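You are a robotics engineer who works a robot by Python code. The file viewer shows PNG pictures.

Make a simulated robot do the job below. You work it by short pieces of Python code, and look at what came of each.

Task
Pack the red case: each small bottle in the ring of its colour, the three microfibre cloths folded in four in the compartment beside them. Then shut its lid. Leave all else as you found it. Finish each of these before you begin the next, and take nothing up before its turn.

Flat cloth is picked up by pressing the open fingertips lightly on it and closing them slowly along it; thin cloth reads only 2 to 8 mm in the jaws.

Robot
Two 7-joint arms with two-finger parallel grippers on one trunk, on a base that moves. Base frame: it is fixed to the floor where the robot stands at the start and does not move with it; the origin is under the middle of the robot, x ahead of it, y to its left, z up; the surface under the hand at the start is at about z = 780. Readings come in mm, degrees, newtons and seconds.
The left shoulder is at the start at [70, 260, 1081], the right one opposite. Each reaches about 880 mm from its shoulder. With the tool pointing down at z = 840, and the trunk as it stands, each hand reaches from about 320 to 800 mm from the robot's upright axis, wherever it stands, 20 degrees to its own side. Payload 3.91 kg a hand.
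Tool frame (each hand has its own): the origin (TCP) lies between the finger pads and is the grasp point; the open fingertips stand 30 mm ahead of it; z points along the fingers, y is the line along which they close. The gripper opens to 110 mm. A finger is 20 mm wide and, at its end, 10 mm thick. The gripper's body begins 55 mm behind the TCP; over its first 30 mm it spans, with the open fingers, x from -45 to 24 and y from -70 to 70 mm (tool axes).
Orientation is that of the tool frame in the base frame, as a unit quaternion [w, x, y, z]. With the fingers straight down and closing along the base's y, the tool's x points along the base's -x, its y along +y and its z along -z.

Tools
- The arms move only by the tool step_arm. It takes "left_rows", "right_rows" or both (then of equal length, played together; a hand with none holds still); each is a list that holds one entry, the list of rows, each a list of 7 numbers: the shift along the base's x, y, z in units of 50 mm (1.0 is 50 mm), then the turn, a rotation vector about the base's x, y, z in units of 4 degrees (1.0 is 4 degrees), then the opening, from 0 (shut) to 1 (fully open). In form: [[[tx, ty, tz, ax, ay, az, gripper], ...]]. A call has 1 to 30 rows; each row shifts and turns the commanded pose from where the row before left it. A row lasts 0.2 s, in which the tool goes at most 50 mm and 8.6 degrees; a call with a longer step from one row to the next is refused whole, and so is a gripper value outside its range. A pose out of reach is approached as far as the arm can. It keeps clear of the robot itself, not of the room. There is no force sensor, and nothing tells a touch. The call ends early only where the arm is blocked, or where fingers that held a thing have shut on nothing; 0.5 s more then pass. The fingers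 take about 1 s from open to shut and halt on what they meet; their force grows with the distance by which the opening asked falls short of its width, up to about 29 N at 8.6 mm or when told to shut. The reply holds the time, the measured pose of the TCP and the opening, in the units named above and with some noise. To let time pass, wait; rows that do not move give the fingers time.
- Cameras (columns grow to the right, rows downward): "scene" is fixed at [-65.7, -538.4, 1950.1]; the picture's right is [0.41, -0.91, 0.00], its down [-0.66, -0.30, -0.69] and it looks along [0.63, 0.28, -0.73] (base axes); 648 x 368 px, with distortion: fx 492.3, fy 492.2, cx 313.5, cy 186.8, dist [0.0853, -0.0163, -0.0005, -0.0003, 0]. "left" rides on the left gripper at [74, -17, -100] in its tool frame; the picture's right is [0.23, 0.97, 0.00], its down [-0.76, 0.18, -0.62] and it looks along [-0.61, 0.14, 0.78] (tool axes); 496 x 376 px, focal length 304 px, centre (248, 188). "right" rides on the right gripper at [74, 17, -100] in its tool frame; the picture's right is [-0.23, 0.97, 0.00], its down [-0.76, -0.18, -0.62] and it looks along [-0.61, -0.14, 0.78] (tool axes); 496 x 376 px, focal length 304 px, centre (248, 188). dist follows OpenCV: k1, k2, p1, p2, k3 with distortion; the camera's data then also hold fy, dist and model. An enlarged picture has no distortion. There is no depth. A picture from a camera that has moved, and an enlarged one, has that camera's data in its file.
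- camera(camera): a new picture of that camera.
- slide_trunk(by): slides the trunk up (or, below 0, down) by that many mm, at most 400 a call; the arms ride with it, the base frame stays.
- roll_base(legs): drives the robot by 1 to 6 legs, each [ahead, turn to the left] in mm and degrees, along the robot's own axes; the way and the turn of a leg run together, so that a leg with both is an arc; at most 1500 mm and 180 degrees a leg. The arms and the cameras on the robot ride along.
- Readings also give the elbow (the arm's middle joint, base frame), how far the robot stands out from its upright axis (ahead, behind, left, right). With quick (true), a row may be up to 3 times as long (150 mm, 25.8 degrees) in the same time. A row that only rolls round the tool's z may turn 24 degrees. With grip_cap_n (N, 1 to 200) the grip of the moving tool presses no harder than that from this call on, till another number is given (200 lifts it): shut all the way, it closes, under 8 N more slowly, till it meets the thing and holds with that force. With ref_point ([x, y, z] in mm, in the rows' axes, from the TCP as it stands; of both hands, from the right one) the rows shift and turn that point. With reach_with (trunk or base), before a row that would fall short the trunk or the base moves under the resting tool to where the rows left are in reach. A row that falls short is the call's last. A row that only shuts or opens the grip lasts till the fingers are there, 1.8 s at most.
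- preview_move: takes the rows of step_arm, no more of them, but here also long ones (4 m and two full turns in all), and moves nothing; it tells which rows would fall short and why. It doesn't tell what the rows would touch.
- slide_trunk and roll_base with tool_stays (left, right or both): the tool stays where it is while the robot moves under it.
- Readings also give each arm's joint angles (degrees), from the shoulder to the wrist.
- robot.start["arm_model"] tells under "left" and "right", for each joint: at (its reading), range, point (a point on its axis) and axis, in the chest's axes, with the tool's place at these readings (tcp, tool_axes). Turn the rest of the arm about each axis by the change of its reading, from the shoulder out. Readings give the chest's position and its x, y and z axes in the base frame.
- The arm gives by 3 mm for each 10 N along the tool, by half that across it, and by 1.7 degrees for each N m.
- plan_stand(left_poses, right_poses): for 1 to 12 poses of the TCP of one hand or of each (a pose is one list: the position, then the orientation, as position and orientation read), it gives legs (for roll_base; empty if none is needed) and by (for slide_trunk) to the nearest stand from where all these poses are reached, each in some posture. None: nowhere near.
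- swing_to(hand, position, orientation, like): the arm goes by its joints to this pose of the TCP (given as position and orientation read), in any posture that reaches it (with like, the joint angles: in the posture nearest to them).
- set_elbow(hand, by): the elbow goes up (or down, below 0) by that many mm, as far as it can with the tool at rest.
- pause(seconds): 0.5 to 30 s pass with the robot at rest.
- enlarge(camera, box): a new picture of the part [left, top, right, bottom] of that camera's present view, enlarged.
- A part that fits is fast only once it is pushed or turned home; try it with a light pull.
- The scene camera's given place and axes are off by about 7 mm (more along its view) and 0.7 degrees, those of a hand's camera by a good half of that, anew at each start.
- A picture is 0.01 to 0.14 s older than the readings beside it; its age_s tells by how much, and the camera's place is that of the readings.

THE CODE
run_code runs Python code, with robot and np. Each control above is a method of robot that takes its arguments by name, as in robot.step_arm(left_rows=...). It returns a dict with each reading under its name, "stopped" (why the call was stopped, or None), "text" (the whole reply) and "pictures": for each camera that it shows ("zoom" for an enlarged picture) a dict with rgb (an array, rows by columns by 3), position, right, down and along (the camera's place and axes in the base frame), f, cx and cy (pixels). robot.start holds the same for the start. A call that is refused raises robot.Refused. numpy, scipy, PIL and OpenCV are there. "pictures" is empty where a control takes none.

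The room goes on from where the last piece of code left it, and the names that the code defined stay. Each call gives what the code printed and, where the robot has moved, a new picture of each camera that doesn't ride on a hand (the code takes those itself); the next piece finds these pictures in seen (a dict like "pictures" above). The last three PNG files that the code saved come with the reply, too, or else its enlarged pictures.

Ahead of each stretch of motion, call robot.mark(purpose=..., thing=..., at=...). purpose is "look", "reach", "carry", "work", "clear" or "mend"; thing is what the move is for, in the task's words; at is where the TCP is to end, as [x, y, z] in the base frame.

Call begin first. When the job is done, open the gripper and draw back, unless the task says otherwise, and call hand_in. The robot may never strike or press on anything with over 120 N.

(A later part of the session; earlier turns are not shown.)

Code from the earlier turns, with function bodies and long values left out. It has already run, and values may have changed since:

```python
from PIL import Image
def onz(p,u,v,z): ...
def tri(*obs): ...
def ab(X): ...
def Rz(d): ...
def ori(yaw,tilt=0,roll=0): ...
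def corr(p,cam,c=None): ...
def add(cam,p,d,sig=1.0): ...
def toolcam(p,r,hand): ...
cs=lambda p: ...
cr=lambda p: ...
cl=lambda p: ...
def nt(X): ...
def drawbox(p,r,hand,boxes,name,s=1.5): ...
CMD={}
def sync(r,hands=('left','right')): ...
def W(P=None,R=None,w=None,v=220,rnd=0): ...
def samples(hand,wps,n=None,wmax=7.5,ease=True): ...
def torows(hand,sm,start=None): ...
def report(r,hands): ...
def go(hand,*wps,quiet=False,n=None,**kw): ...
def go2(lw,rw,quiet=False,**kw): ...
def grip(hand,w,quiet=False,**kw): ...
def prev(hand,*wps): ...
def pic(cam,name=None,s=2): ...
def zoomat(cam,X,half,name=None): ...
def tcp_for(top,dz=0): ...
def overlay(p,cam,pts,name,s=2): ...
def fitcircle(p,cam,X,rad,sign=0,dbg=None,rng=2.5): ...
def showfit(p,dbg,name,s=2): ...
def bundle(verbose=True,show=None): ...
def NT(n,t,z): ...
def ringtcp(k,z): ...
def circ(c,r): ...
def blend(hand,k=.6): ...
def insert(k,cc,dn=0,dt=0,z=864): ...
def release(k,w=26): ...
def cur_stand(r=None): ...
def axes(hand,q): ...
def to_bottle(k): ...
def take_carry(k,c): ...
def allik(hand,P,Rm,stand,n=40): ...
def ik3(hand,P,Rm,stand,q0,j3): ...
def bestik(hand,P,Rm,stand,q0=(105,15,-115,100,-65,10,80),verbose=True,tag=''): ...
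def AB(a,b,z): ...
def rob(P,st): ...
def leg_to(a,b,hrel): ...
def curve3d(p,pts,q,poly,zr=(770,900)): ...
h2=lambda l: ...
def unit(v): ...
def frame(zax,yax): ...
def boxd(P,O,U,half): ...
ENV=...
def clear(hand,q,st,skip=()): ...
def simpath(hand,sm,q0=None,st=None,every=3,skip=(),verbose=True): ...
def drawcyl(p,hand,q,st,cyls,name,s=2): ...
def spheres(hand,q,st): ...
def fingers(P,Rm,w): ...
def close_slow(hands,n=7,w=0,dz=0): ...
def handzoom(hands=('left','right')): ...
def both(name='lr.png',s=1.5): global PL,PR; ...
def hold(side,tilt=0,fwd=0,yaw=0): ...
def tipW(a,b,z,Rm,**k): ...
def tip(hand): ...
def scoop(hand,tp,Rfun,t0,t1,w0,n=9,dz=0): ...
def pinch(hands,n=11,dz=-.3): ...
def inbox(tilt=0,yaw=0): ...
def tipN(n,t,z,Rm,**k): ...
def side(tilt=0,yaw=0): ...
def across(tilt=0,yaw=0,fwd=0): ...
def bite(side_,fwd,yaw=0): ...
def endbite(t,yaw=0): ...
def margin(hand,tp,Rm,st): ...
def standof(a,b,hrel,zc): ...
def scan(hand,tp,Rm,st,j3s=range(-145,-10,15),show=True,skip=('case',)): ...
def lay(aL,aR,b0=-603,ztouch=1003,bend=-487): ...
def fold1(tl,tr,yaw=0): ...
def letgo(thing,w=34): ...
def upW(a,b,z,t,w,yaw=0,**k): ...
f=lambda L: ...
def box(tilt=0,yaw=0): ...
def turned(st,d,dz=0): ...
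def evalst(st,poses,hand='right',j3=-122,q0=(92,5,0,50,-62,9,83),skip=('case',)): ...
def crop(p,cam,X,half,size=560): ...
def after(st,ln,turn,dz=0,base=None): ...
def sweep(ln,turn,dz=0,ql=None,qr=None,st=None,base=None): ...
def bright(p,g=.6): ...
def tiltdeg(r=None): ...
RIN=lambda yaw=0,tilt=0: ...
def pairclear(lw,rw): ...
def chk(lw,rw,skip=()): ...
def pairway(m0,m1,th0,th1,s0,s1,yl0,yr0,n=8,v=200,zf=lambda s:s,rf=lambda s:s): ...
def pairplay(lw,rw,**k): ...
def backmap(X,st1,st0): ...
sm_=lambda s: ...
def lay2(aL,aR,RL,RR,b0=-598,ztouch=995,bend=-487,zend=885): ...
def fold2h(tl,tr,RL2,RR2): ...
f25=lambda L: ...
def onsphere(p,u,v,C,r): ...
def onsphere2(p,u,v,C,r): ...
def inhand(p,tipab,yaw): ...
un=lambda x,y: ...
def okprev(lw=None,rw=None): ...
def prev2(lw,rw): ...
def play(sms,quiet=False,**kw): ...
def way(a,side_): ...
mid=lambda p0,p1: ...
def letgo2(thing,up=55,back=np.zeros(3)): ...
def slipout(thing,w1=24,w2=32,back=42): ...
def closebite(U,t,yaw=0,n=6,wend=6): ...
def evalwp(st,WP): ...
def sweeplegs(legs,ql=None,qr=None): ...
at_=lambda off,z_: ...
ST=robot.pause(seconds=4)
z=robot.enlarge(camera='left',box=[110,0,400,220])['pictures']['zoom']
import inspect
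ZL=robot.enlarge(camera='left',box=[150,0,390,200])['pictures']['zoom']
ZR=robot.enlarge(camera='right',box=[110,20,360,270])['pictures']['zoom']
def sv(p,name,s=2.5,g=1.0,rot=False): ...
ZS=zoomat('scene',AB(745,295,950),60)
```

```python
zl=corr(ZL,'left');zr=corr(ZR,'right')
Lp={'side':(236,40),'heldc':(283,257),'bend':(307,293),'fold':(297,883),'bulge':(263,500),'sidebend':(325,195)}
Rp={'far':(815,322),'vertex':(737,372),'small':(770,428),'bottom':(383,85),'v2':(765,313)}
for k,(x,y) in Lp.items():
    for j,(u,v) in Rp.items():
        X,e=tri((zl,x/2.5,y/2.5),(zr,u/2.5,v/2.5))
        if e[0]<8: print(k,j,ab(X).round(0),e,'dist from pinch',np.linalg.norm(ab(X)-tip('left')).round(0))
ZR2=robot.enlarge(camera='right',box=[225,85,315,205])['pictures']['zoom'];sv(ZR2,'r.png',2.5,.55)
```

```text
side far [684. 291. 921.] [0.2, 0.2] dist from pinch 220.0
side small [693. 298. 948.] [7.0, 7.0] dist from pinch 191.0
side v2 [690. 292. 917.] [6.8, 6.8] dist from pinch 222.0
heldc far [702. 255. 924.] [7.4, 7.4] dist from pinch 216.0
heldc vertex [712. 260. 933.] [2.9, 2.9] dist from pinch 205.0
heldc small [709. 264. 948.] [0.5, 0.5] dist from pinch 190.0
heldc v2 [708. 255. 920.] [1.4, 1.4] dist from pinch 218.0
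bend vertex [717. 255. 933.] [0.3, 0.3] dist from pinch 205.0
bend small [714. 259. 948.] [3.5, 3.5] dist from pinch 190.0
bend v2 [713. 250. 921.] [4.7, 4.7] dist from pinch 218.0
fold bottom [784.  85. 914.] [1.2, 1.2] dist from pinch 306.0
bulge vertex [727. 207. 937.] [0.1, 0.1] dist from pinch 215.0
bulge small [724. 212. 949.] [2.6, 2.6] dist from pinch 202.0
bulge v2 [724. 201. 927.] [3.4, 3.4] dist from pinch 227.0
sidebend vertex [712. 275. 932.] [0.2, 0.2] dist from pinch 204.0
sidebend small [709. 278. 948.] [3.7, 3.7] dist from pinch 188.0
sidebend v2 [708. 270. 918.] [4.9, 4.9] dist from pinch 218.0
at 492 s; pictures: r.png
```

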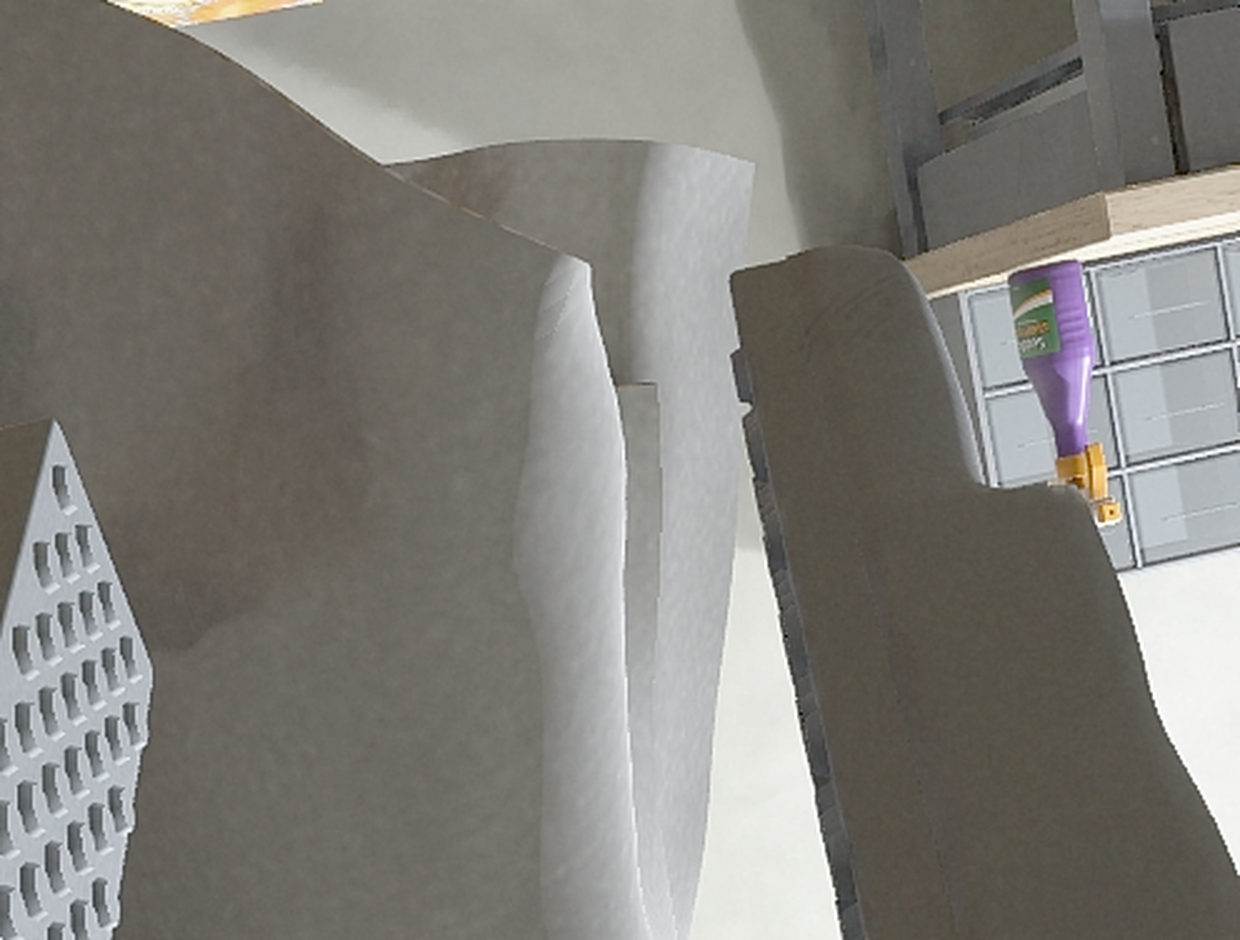

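```python
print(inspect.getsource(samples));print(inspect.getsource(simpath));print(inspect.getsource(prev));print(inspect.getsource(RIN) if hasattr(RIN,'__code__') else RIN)
print(ENV)
for z_ in (905,915,925): print([ab(onz(zl,x/2.5,y/2.5,z_)).round(0).tolist() for x,y in [(236,40),(285,150),(325,195),(430,135),(700,45)]])
print({k:ST[k] for k in ST if 'joint' in k} if isinstance(ST,dict) else None)
```

```text
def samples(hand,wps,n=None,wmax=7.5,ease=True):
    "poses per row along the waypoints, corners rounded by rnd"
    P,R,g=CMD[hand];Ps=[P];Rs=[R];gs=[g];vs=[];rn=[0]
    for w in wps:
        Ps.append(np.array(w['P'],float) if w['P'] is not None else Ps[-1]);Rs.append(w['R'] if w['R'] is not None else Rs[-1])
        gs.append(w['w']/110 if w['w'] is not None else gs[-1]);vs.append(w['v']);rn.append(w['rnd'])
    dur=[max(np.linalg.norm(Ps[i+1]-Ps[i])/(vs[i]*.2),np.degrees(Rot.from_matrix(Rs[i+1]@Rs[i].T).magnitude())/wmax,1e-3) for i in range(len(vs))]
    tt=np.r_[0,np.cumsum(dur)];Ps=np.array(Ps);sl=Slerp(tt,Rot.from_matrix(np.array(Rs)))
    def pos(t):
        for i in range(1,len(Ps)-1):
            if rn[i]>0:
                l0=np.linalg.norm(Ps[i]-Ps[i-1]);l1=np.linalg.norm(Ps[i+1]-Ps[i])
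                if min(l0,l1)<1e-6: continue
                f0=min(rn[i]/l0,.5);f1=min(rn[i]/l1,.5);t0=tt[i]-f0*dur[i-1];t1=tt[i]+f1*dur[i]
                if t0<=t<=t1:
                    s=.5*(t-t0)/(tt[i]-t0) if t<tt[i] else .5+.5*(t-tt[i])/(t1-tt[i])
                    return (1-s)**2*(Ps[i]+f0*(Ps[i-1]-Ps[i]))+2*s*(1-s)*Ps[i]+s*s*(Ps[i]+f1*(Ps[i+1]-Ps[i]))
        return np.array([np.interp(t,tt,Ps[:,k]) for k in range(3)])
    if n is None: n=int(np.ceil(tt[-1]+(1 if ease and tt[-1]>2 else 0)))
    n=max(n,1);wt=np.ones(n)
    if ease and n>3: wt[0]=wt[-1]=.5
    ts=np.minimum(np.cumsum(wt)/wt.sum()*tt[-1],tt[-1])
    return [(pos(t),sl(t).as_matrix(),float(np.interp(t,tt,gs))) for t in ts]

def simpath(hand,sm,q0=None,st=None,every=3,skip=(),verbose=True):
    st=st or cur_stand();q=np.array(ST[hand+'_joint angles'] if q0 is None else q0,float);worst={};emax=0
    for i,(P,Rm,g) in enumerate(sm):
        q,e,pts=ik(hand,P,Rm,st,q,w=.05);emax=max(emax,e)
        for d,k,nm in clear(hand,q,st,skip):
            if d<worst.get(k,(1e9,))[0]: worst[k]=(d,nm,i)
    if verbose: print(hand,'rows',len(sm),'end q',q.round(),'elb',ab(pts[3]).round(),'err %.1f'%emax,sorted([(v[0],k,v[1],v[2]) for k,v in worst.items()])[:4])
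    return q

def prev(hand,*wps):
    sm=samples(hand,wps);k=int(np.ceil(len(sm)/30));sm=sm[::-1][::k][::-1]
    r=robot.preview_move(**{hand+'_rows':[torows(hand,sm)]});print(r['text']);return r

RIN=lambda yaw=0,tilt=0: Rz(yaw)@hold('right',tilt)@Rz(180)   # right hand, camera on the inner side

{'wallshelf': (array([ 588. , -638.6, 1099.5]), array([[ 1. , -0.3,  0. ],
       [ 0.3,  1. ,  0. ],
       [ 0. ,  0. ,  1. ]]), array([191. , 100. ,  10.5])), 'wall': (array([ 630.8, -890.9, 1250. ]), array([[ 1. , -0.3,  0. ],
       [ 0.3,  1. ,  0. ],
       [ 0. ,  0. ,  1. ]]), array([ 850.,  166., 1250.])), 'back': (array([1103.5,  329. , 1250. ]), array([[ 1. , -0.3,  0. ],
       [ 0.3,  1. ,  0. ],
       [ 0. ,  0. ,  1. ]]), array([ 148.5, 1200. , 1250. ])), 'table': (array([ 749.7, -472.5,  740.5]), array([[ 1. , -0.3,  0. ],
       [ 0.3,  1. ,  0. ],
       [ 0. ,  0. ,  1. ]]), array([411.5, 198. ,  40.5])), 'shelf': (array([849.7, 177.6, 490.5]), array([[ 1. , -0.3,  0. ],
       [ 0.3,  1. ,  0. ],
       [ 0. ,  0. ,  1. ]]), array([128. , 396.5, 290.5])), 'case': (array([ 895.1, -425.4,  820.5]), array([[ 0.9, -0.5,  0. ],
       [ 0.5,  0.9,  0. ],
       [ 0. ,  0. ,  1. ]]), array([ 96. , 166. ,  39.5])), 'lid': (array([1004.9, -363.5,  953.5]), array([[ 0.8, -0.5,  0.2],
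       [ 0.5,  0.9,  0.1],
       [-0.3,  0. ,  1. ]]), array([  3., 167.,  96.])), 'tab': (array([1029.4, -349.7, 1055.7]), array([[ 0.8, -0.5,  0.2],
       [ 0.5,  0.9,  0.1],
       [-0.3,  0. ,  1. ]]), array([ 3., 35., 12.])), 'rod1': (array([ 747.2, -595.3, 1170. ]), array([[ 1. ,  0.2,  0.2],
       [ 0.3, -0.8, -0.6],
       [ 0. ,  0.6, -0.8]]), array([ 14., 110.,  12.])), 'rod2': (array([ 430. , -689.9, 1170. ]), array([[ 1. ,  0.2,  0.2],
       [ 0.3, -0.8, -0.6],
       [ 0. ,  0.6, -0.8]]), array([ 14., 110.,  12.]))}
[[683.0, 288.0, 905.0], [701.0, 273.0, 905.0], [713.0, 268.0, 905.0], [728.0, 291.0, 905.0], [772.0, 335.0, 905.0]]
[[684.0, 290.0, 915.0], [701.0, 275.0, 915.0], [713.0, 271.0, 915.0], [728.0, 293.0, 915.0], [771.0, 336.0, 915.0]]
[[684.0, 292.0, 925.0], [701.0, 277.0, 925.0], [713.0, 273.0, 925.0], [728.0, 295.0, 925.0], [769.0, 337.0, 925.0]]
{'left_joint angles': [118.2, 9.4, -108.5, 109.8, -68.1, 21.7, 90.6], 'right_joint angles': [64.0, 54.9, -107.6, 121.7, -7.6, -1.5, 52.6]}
at 492 s; pictures: none, as the robot has not moved
```

```python
DL=lambda tilt=0,fwd=0,yaw=0: hold('left',tilt,fwd,yaw)@Rz(180)
p0=np.array([745,295,1132.]);p1=np.array([705,275,1140.])
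lw=[tipW(*(p0+(p1-p0)*s),hold('left',0,0,105-225*s)) for s in (1/3,2/3,1)]
Sx=AB(751,235,929);RB=hold('right',70,0,95)
tgt=Sx-11*RB[:,0]+17*RB[:,2];pre=tgt-70*RB[:,2];print(ab(tgt),ab(pre))
rw=[tipW(760,115,955,hold('right',60,0,105),v=1),tipW(*ab(pre),RB,w=38,v=25)]
rw=[tipW(*ab(pre),RB,w=38)]
chk(lw,rw);print(okprev(lw,rw))
qr=simpath('right',samples('right',rw+[tipW(*ab(tgt),RB)]))
```

```text
[749.3 254.7 933.5] [755.  189.1 957.5]
left rows 31 end q [ 130.    6. -119.  120.  -50.   23. -123.] elb [ 579.  446. 1556.] err 0.0 [(177, 'back', 'cam', 14), (433, 'shelf', 'housing', 0), (694, 'lid', 'cam', 26)]
right rows 2 end q [  53.   46. -104.  119.    8.  -10.   50.] elb [ 837. -297. 1147.] err 0.0 [(97, 'back', 'elbow', 0), (129, 'shelf', 'cam', 1), (131, 'lid', 'elbow', 0)]
pair (225, 'housing', 'housing', 30)
every row is in reach
True
right rows 5 end q [  52.   35. -103.  110.    8.  -12.   51.] elb [ 840. -232. 1117.] err 0.0 [(95, 'back', 'elbow', 0), (105, 'shelf', 'cam', 4), (130, 'lid', 'elbow', 1)]
at 492 s; pictures: scene
```

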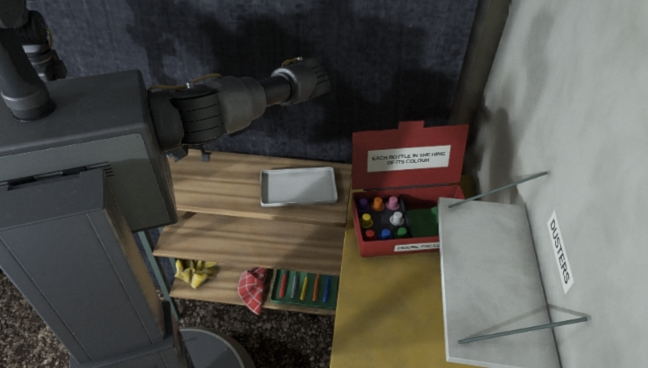

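```python
robot.mark(purpose='reach',thing='white microfibre cloth (second corner)',at=(tgt-29*RB[:,2]).round().tolist())
go2(lw,rw)
ST=robot.pause(seconds=1.5);sync(ST)
both()
ZL=robot.enlarge(camera='left',box=[150,0,390,200])['pictures']['zoom']
ZR=robot.enlarge(camera='right',box=[130,40,350,240])['pictures']['zoom']
sv(ZL,'l.png',2.5,1.3);sv(ZR,'r.png',2.5,.55)
```

```text
t499.3 left P [ 596.9  465.5 1169.1] err [-0.2  0.6  0.1] 0.1deg w 2.4 q [130, 6, -119, 120, -50, 24, -123] elb [ 577.  448. 1555.]
t499.3 right P [678.  371.1 967.2] err [-1.5 -0.5 -0.2] 0.3deg w 39.3 q [54, 46, -104, 119, 8, -11, 50] elb [ 836. -297. 1147.]
at 501 s; pictures: scene, lr.png, l.png, r.png
```

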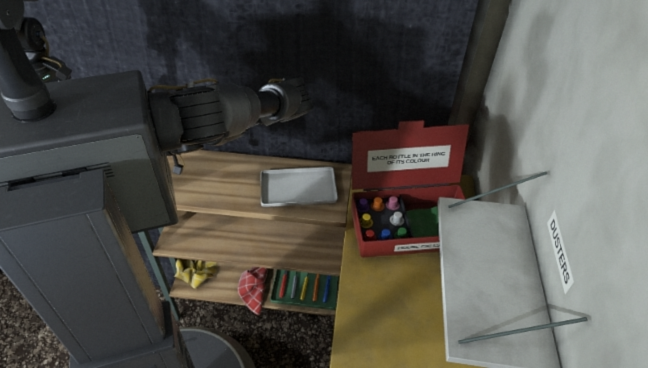

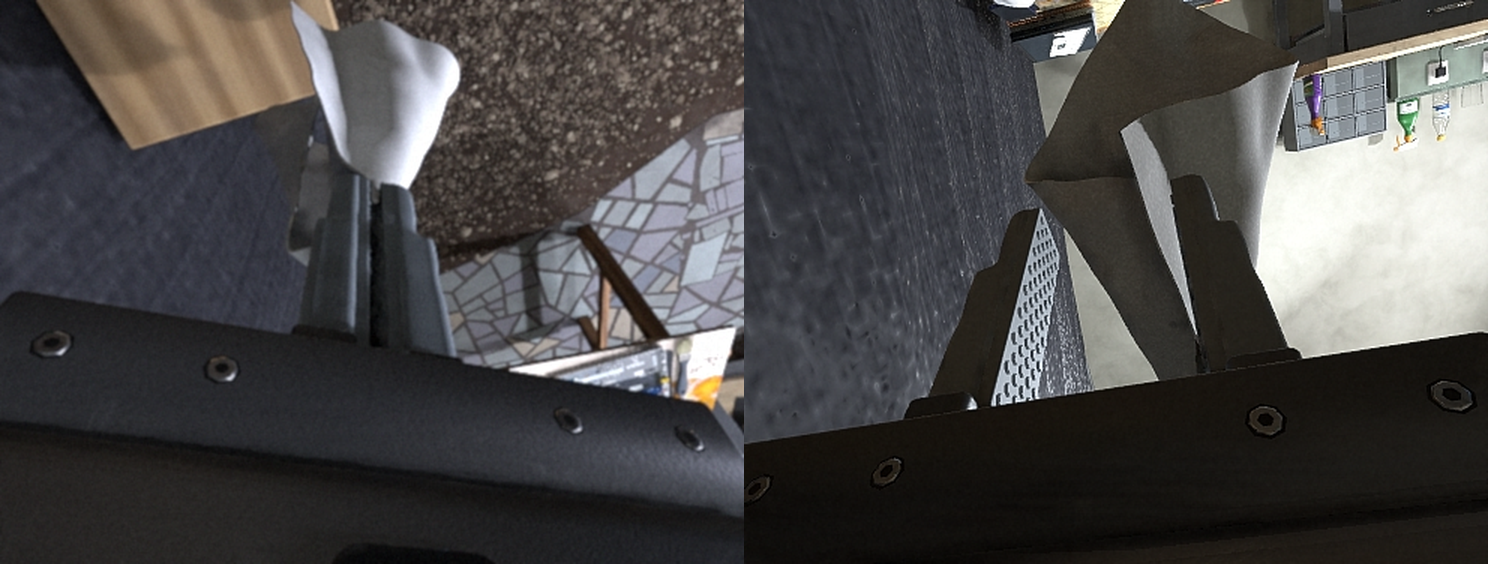

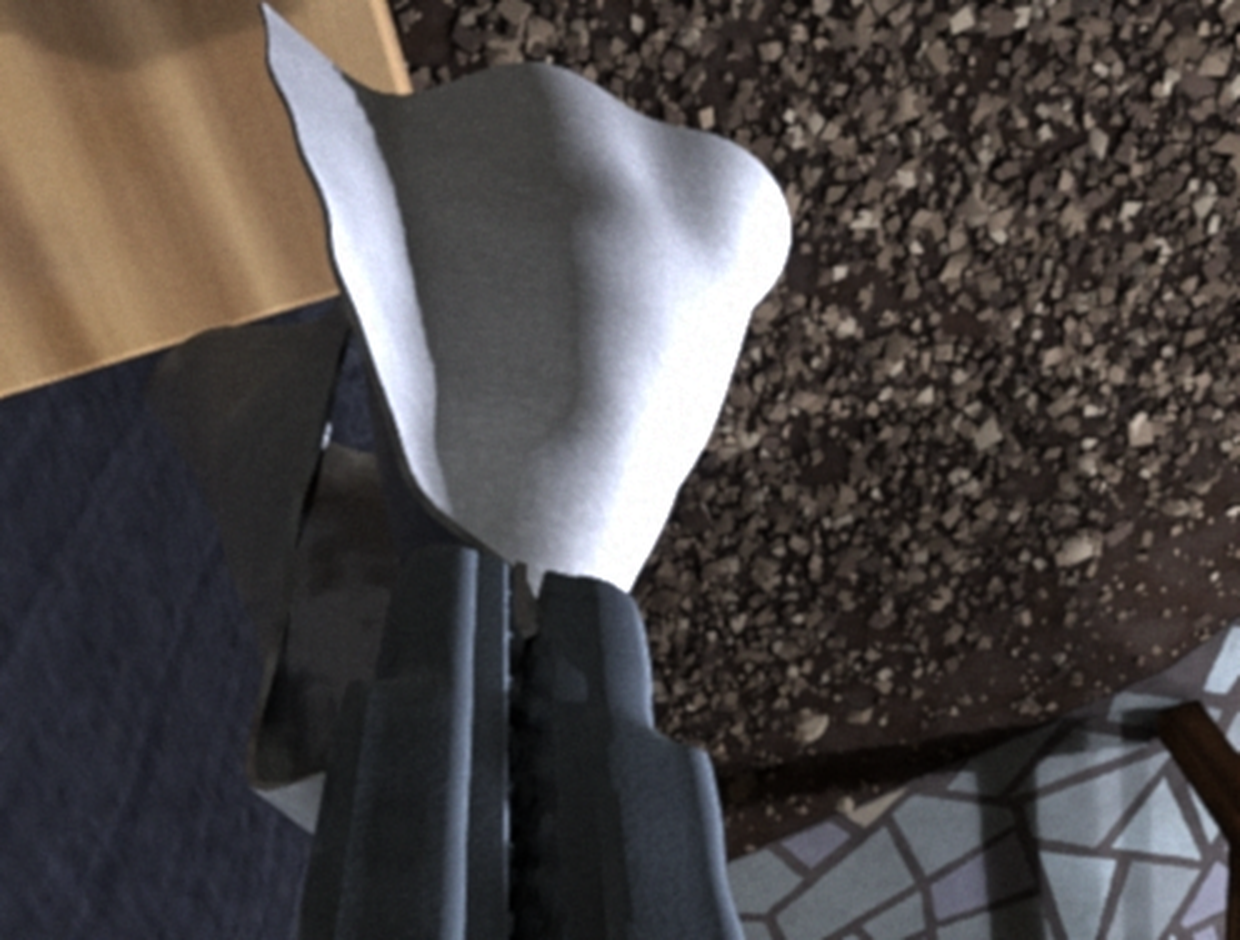

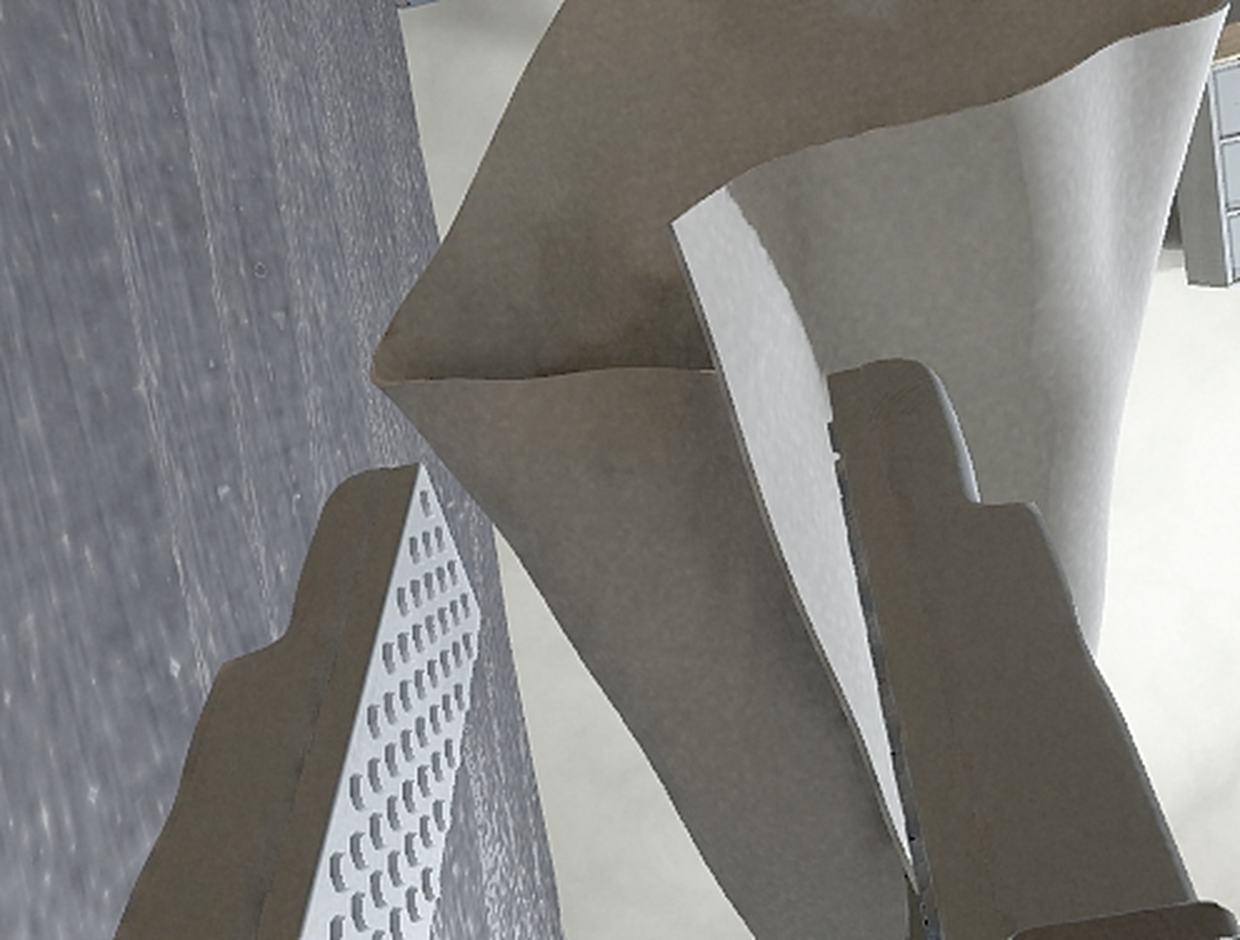

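```python
zl=corr(ZL,'left');zr=corr(ZR,'right')
S,e=tri((zl,265/2.5,4/2.5),(zr,672/2.5,222/2.5));print(ab(S),e,np.linalg.norm(ab(S)-tip('left')))
try:
    print(curve3d(zl,f25([(265,4),(267,65),(300,150),(328,225),(335,270),(375,370),(412,480)]),zr,f25([(672,222),(700,310),(735,420),(770,530),(810,630),(865,760),(915,890)])))
    print(curve3d(zl,f25([(265,4),(310,45),(350,80),(400,95),(460,80),(535,63),(600,90),(660,122),(730,140),(785,200)]),zr,f25([(672,222),(725,185),(790,152),(870,130),(950,113),(1020,92),(1080,60),(1130,38),(1200,20),(1228,5)])))
except Exception as ex: print(ex)
# is it still?
Z2=robot.enlarge(camera='right',box=[130,40,350,240])['pictures']['zoom'];print(np.abs(Z2['rgb'].astype(int)-ZR['rgb']).mean())
```

```text
[743.5 230.2 931.4] [0.5, 0.5] 217.1001807296693
   [748.5 232.5 899.5] 114.2
   [752.7 243.8 899.5] 109.5
   [751.9 262.5 899.5] 99.0
   [751.5 279.9 899.5] 91.0
   [753.6 290.2 899.5] 88.3
   [752.4 316.4 899.5] 78.7
   [752.8 347.3 899.5] 70.5
[[650.9 436.7 899.5]
 [651.6 448.7 899.5]
 [645.6 466.4 899.5]
 [640.2 483.  899.5]
 [639.3 493.4 899.5]
 [630.7 518.1 899.5]
 [622.2 547.9 899.5]]
   [748.5 232.5 899.5] 110.3
   [741.7 242.8 899.5] 98.5
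   [735.4 252.  899.5] 89.2
   [725.4 258.1 899.5] 82.5
   [711.1 259.1 899.5] 81.6
   [693.5 260.6 899.5] 76.5
   [680.5 270.1 899.5] 66.2
   [668.6 280.5 899.5] 60.1
   [653.5 288.9 899.5] 53.3
   [643.2 305.6 899.5] 48.2
[[650.9 436.7 899.5]
 [641.4 444.6 899.5]
 [632.8 451.6 899.5]
 [621.4 454.6 899.5]
 [607.4 451.4 899.5]
 [590.1 447.9 899.5]
 [575.  453.3 899.5]
 [560.6 459.9 899.5]
 [543.7 463.6 899.5]
 [529.1 476.6 899.5]]
8.095449768359643
at 501 s; pictures: 835_zoom.png
```

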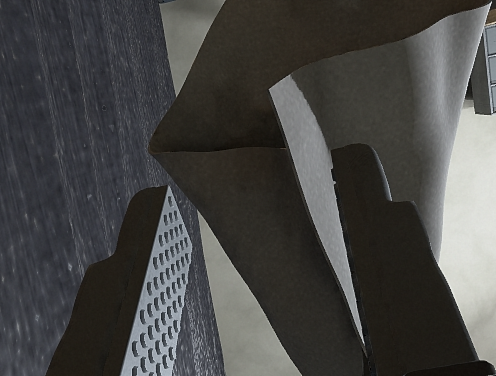

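```python
E1=curve3d(zl,f25([(265,4),(267,65),(300,150),(328,225),(335,270),(375,370),(412,480)]),zr,f25([(672,222),(700,310),(735,420),(770,530),(810,630),(865,760),(915,890)]),zr=(880,1130));print()
E2=curve3d(zl,f25([(265,4),(310,45),(350,80),(400,95),(460,80),(535,63),(600,90),(660,122),(730,140),(785,200)]),zr,f25([(672,222),(725,185),(790,152),(870,130),(950,113),(1020,92),(1080,60),(1130,38),(1200,20),(1228,5)]),zr=(860,960))
```

```text
[742.9 230.1 931.5] 3.1
   [739.6 236.4 970. ] 0.0
   [739.5 252.  967. ] 0.0
   [739.3 266.4 966.5] 0.0
   [ 727.   257.8 1041. ] 0.7
   [ 728.4  277.5 1029.5] 0.0
   [ 724.4  288.9 1052.5] 0.0

   [743.  230.2 931. ] 0.3
   [737.1 239.8 929. ] 0.5
   [731.5 248.5 927.5] 0.6
   [722.4 254.3 926. ] 0.8
   [709.1 255.3 925.5] 0.1
   [692.8 256.8 925. ] 0.0
   [680.7 266.2 922. ] 0.6
   [669.4 276.3 920.5] 0.0
   [655.1 284.4 919.5] 0.5
   [645.2 300.6 918. ] 3.3
at 501 s; pictures: none, as the robot has not moved
```

```python
RB=hold('right',72,0,110)
print(ab(RB[:,0]),ab(RB[:,1]),ab(RB[:,2]))
tgt=S-11.5*RB[:,0]+17*RB[:,2]+AB(-2.5,-1,0);print(ab(tgt))
rw=[tipW(*ab(tgt-30*RB[:,2]),RB,w=36,v=110,rnd=10),tipW(*ab(tgt),RB,v=70)]
simpath('right',samples('right',rw))
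if okprev(None,rw):
    robot.mark(purpose='reach',thing='white microfibre cloth (second corner)',at=(tgt-29*RB[:,2]).round().tolist())
    go('right',*rw)
    both()
    ZR=robot.enlarge(camera='right',box=[150,70,350,230])['pictures']['zoom'];sv(ZR,'r.png',2.5,.55)
```

```text
[ 0.1 -0.3 -1. ] [-0.9 -0.3  0. ] [-0.3  0.9 -0.3]
[734.2 247.7 937.1]
right rows 6 end q [  58.   35. -105.  104.    1.    6.   52.] elb [ 856. -224. 1140.] err 0.0 [(83, 'back', 'elbow', 2), (103, 'shelf', 'cam', 5), (140, 'lid', 'elbow', 0)]
every row is in reach
t502.5 right P [649.4 425.2 945.7] err [ 0.1  0.2 -0.3] 0.5deg w 36.3 q [58, 34, -105, 104, 2, 6, 51] elb [ 854. -223. 1140.]
at 503 s; pictures: scene, lr.png, r.png
```

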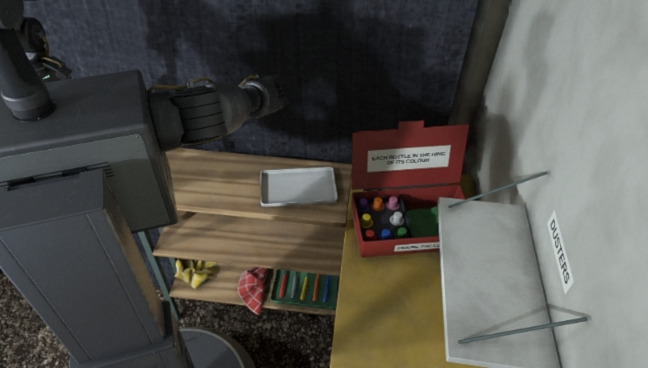

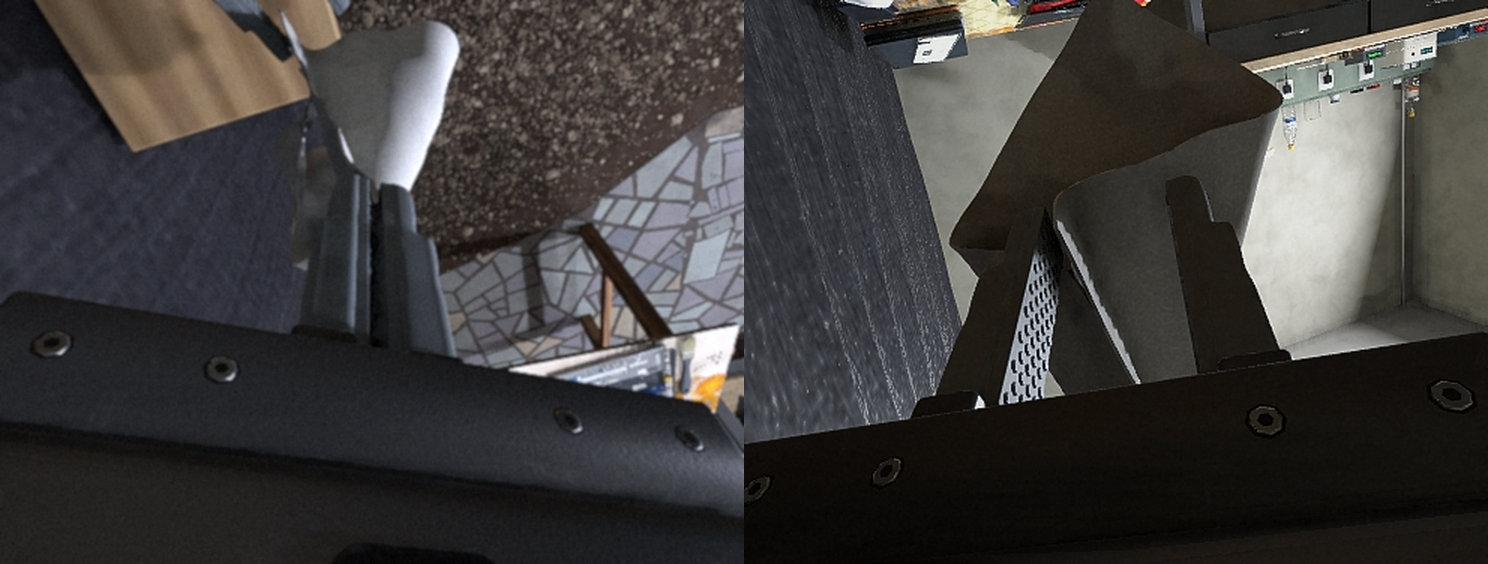

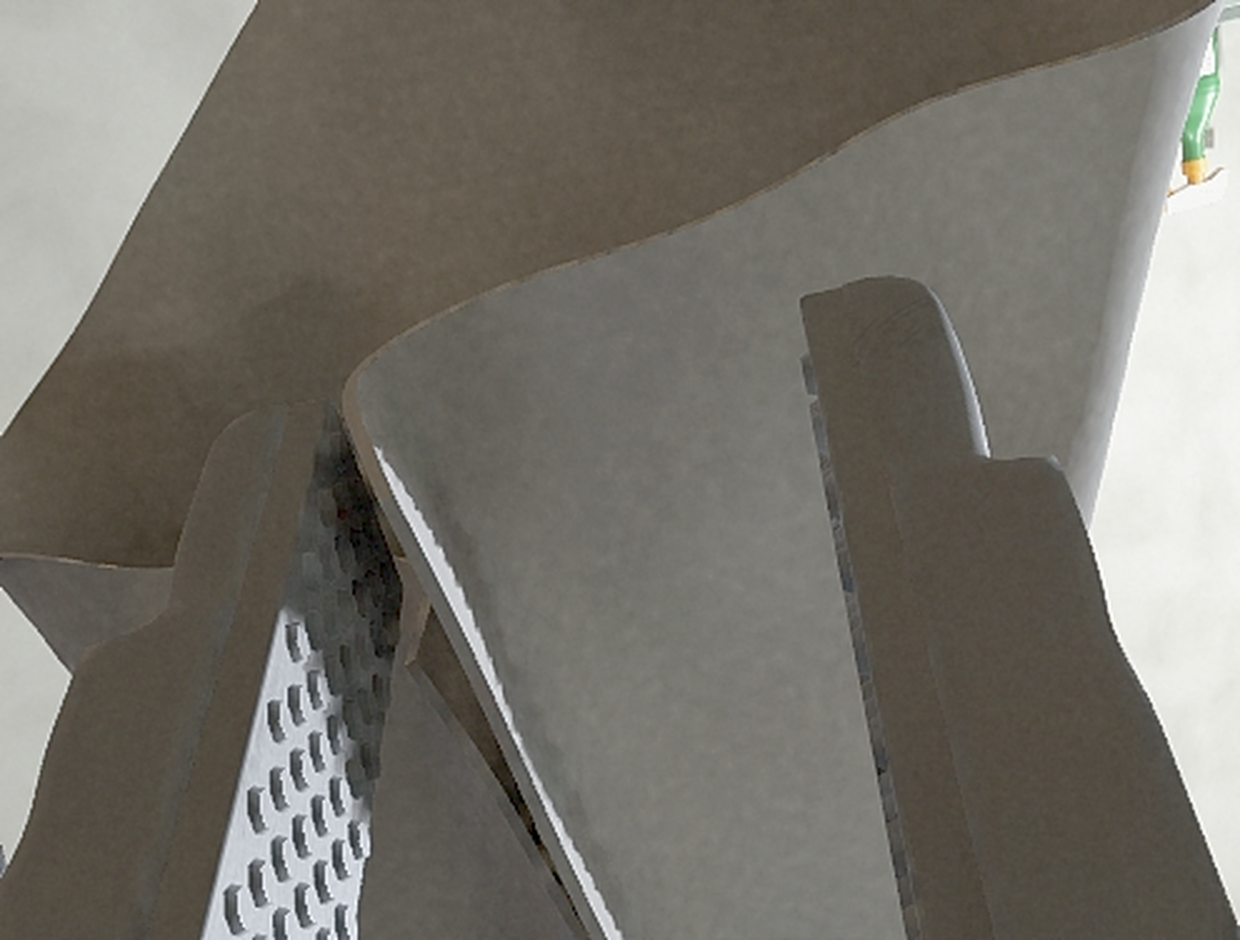

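```python
ZL=robot.enlarge(camera='left',box=[150,0,260,83])['pictures']['zoom'];sv(ZL,'l.png',2.5,.8)
ZR=robot.enlarge(camera='right',box=[150,70,350,230])['pictures']['zoom'];sv(ZR,'r.png',2.5,.55)
```

```text
at 503 s; pictures: l.png, r.png
```

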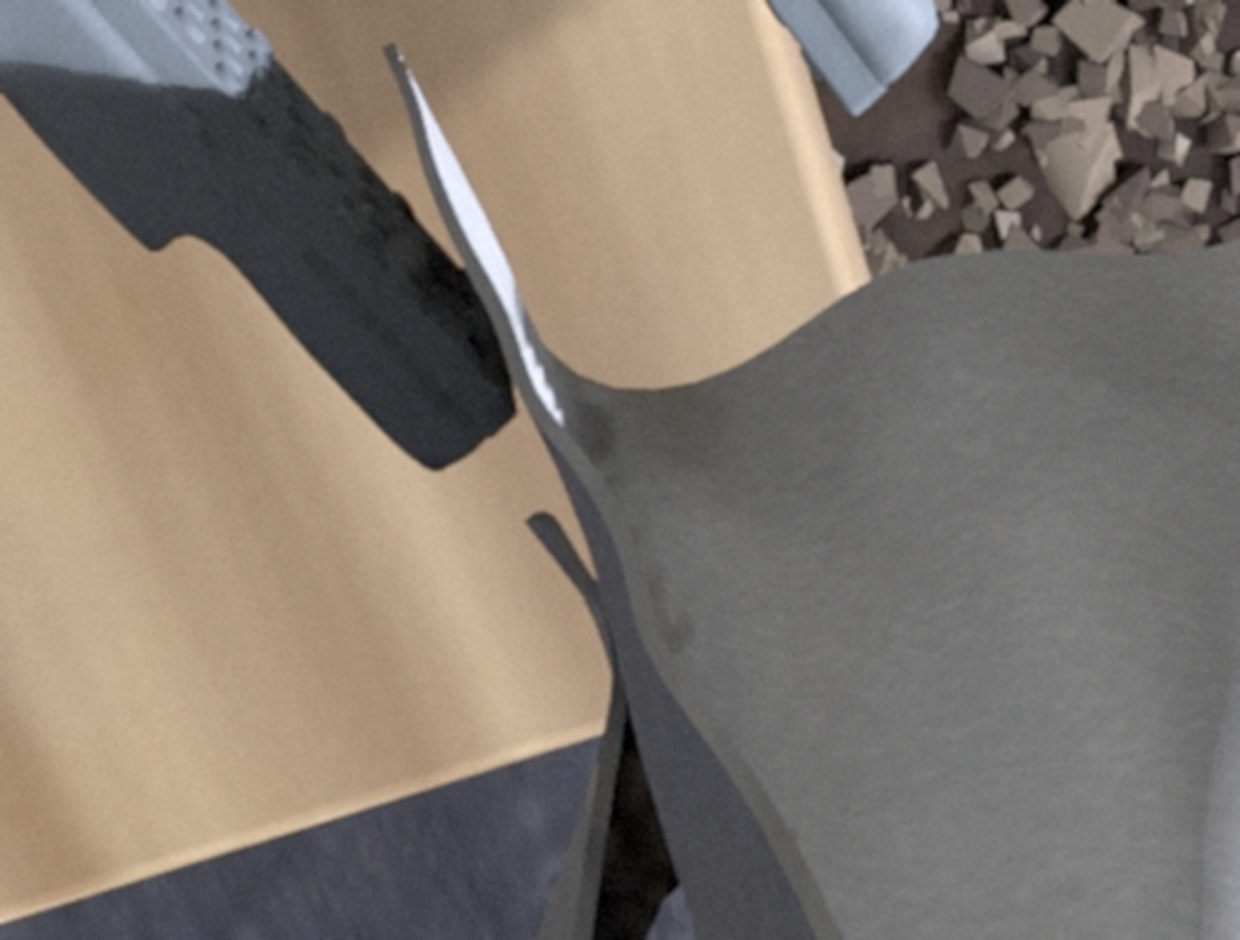

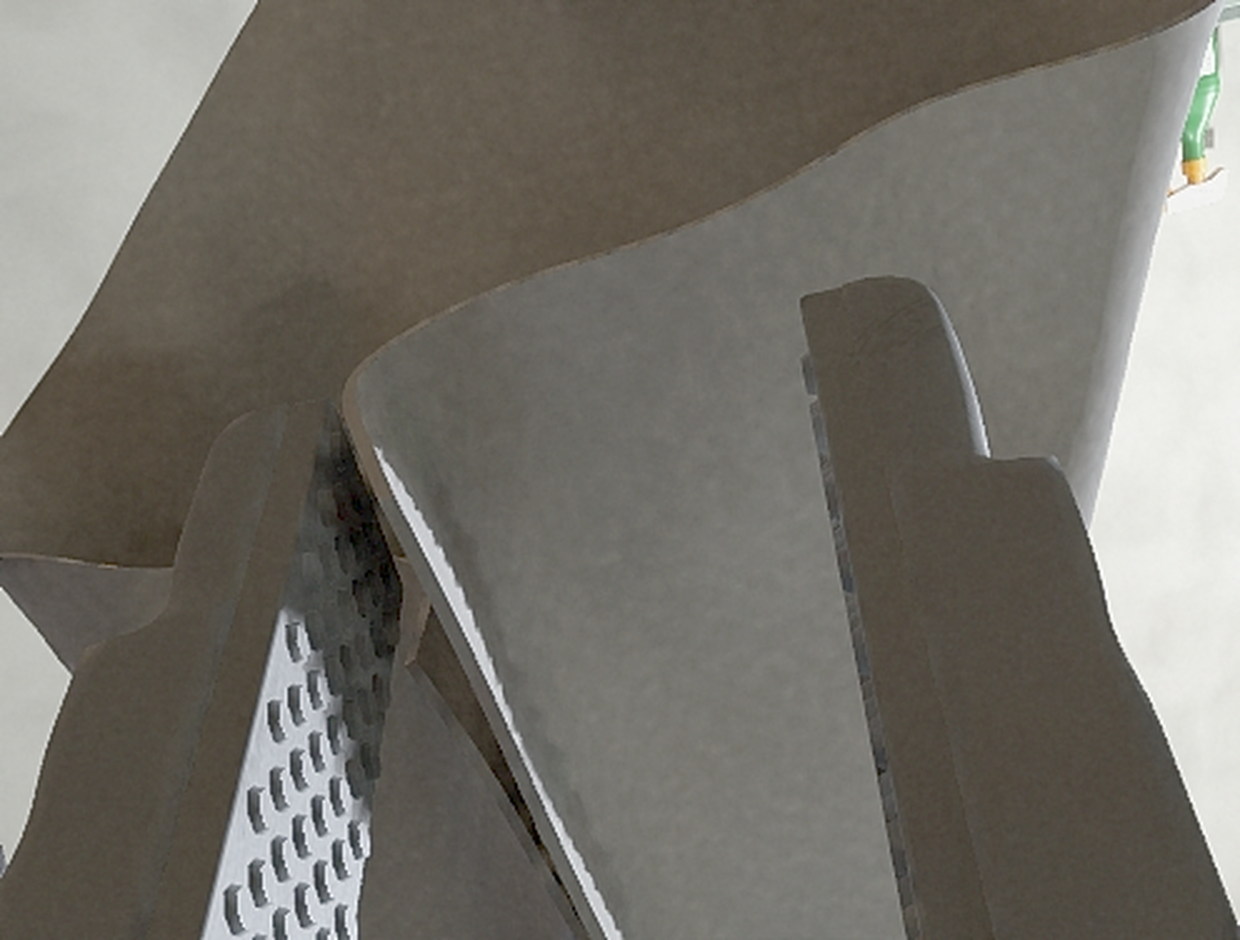

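```python
ST=robot.pause(seconds=1.5);sync(ST)
ZL=robot.enlarge(camera='left',box=[150,0,260,83])['pictures']['zoom'];sv(ZL,'l.png',2.5,.8)
ZR=robot.enlarge(camera='right',box=[150,70,350,230])['pictures']['zoom'];sv(ZR,'r.png',2.5,.55)
```

```text
at 505 s; pictures: scene, l.png, r.png
```

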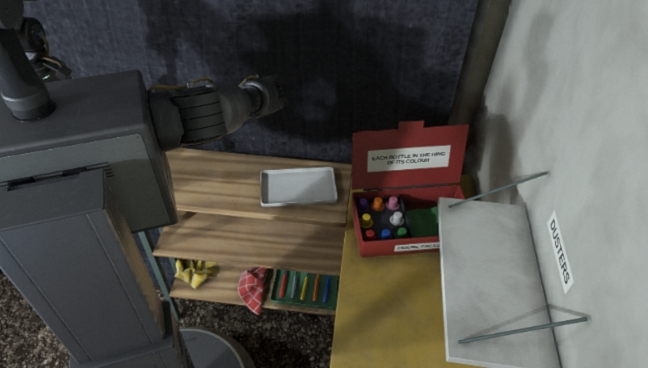

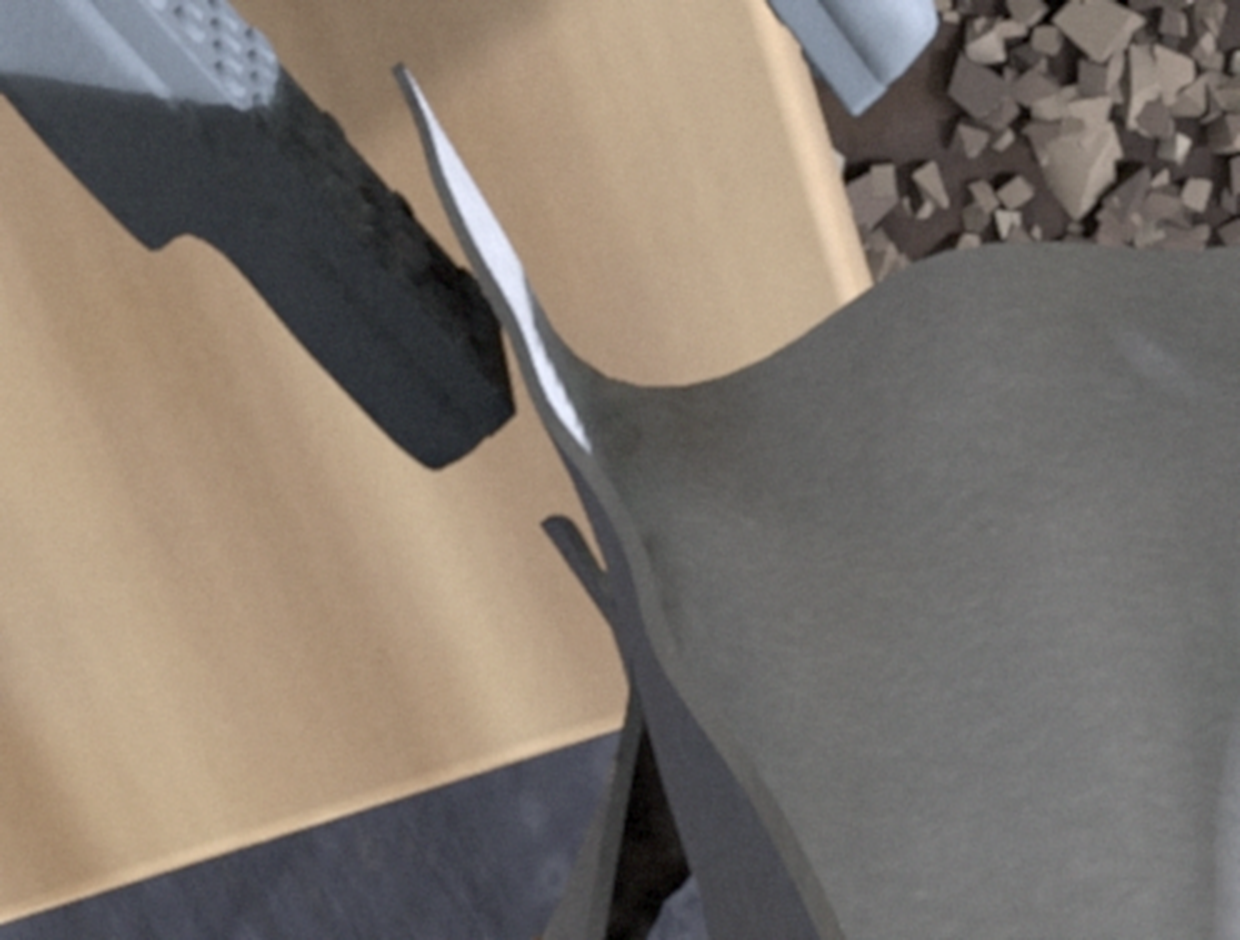

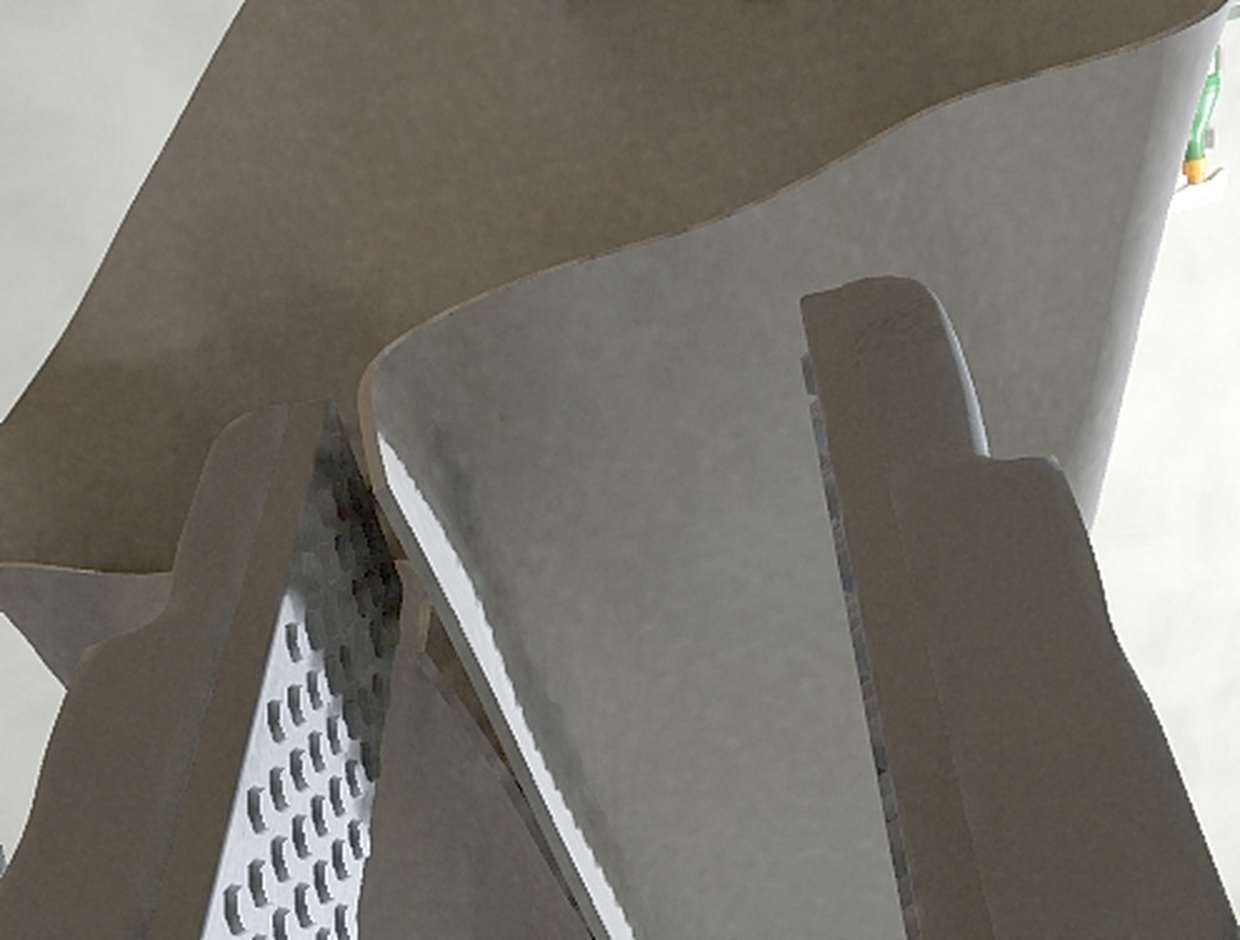

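```python
zl=corr(ZL,'left');zr=corr(ZR,'right')
S,e=tri((zl,400/2.5,64/2.5),(zr,380/2.5,485/2.5));print(ab(S),e)
Pt=CMD['right'][0]+29*RB[:,2]
print('corner in tip frame',(RB.T@(S-Pt)).round(1))
Hc,e=tri((zl,552/2.5,520/2.5),(zr,402/2.5,562/2.5));print(ab(Hc),e,(RB.T@(Hc-Pt)).round(1))
for x,y in [(470,180),(530,285),(580,365),(660,386)]: print((RB.T@(onz(zl,x/2.5,y/2.5,S[2]-1)-Pt)).round(1))
```

```text
[752.7 231.1 931.1] [0.3, 0.3]
corner in tip frame [ 11.9 -11.6 -19.5]
[750.1 266.  946. ] [0.8, 0.8] [-12.6 -21.    8. ]
[  9.8 -12.7  -9.5]
[  6.9 -14.1  -0.7]
[  4.6 -14.9   6.5]
[  2.8 -10.3  11.8]
at 505 s; pictures: none, as the robot has not moved
```

```python
P0,R0,g0=CMD['right'];d=R0@np.array([0,-10,-1.5])
sm=[(P0+d*(i+1)/4,R0,g0*(1-(i+1)/4)) for i in range(4)];sm.append(sm[-1])
robot.mark(purpose='reach',thing='white microfibre cloth (second corner)',at=(P0+d).round().tolist())
play({'right':sm})
ZL=robot.enlarge(camera='left',box=[140,0,330,143])['pictures']['zoom'];sv(ZL,'l.png',2.5,.8)
ZR=robot.enlarge(camera='right',box=[150,70,350,230])['pictures']['zoom'];sv(ZR,'r.png',2.5,.55)
```

```text
t505.8 right P [658.8 430.2 946.1] err [0.7 0.1 0.2] 0.0deg w 1.9 q [58, 34, -104, 102, 1, 8, 52] elb [ 855. -222. 1142.]
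at 506 s; pictures: scene, l.png, r.png
```

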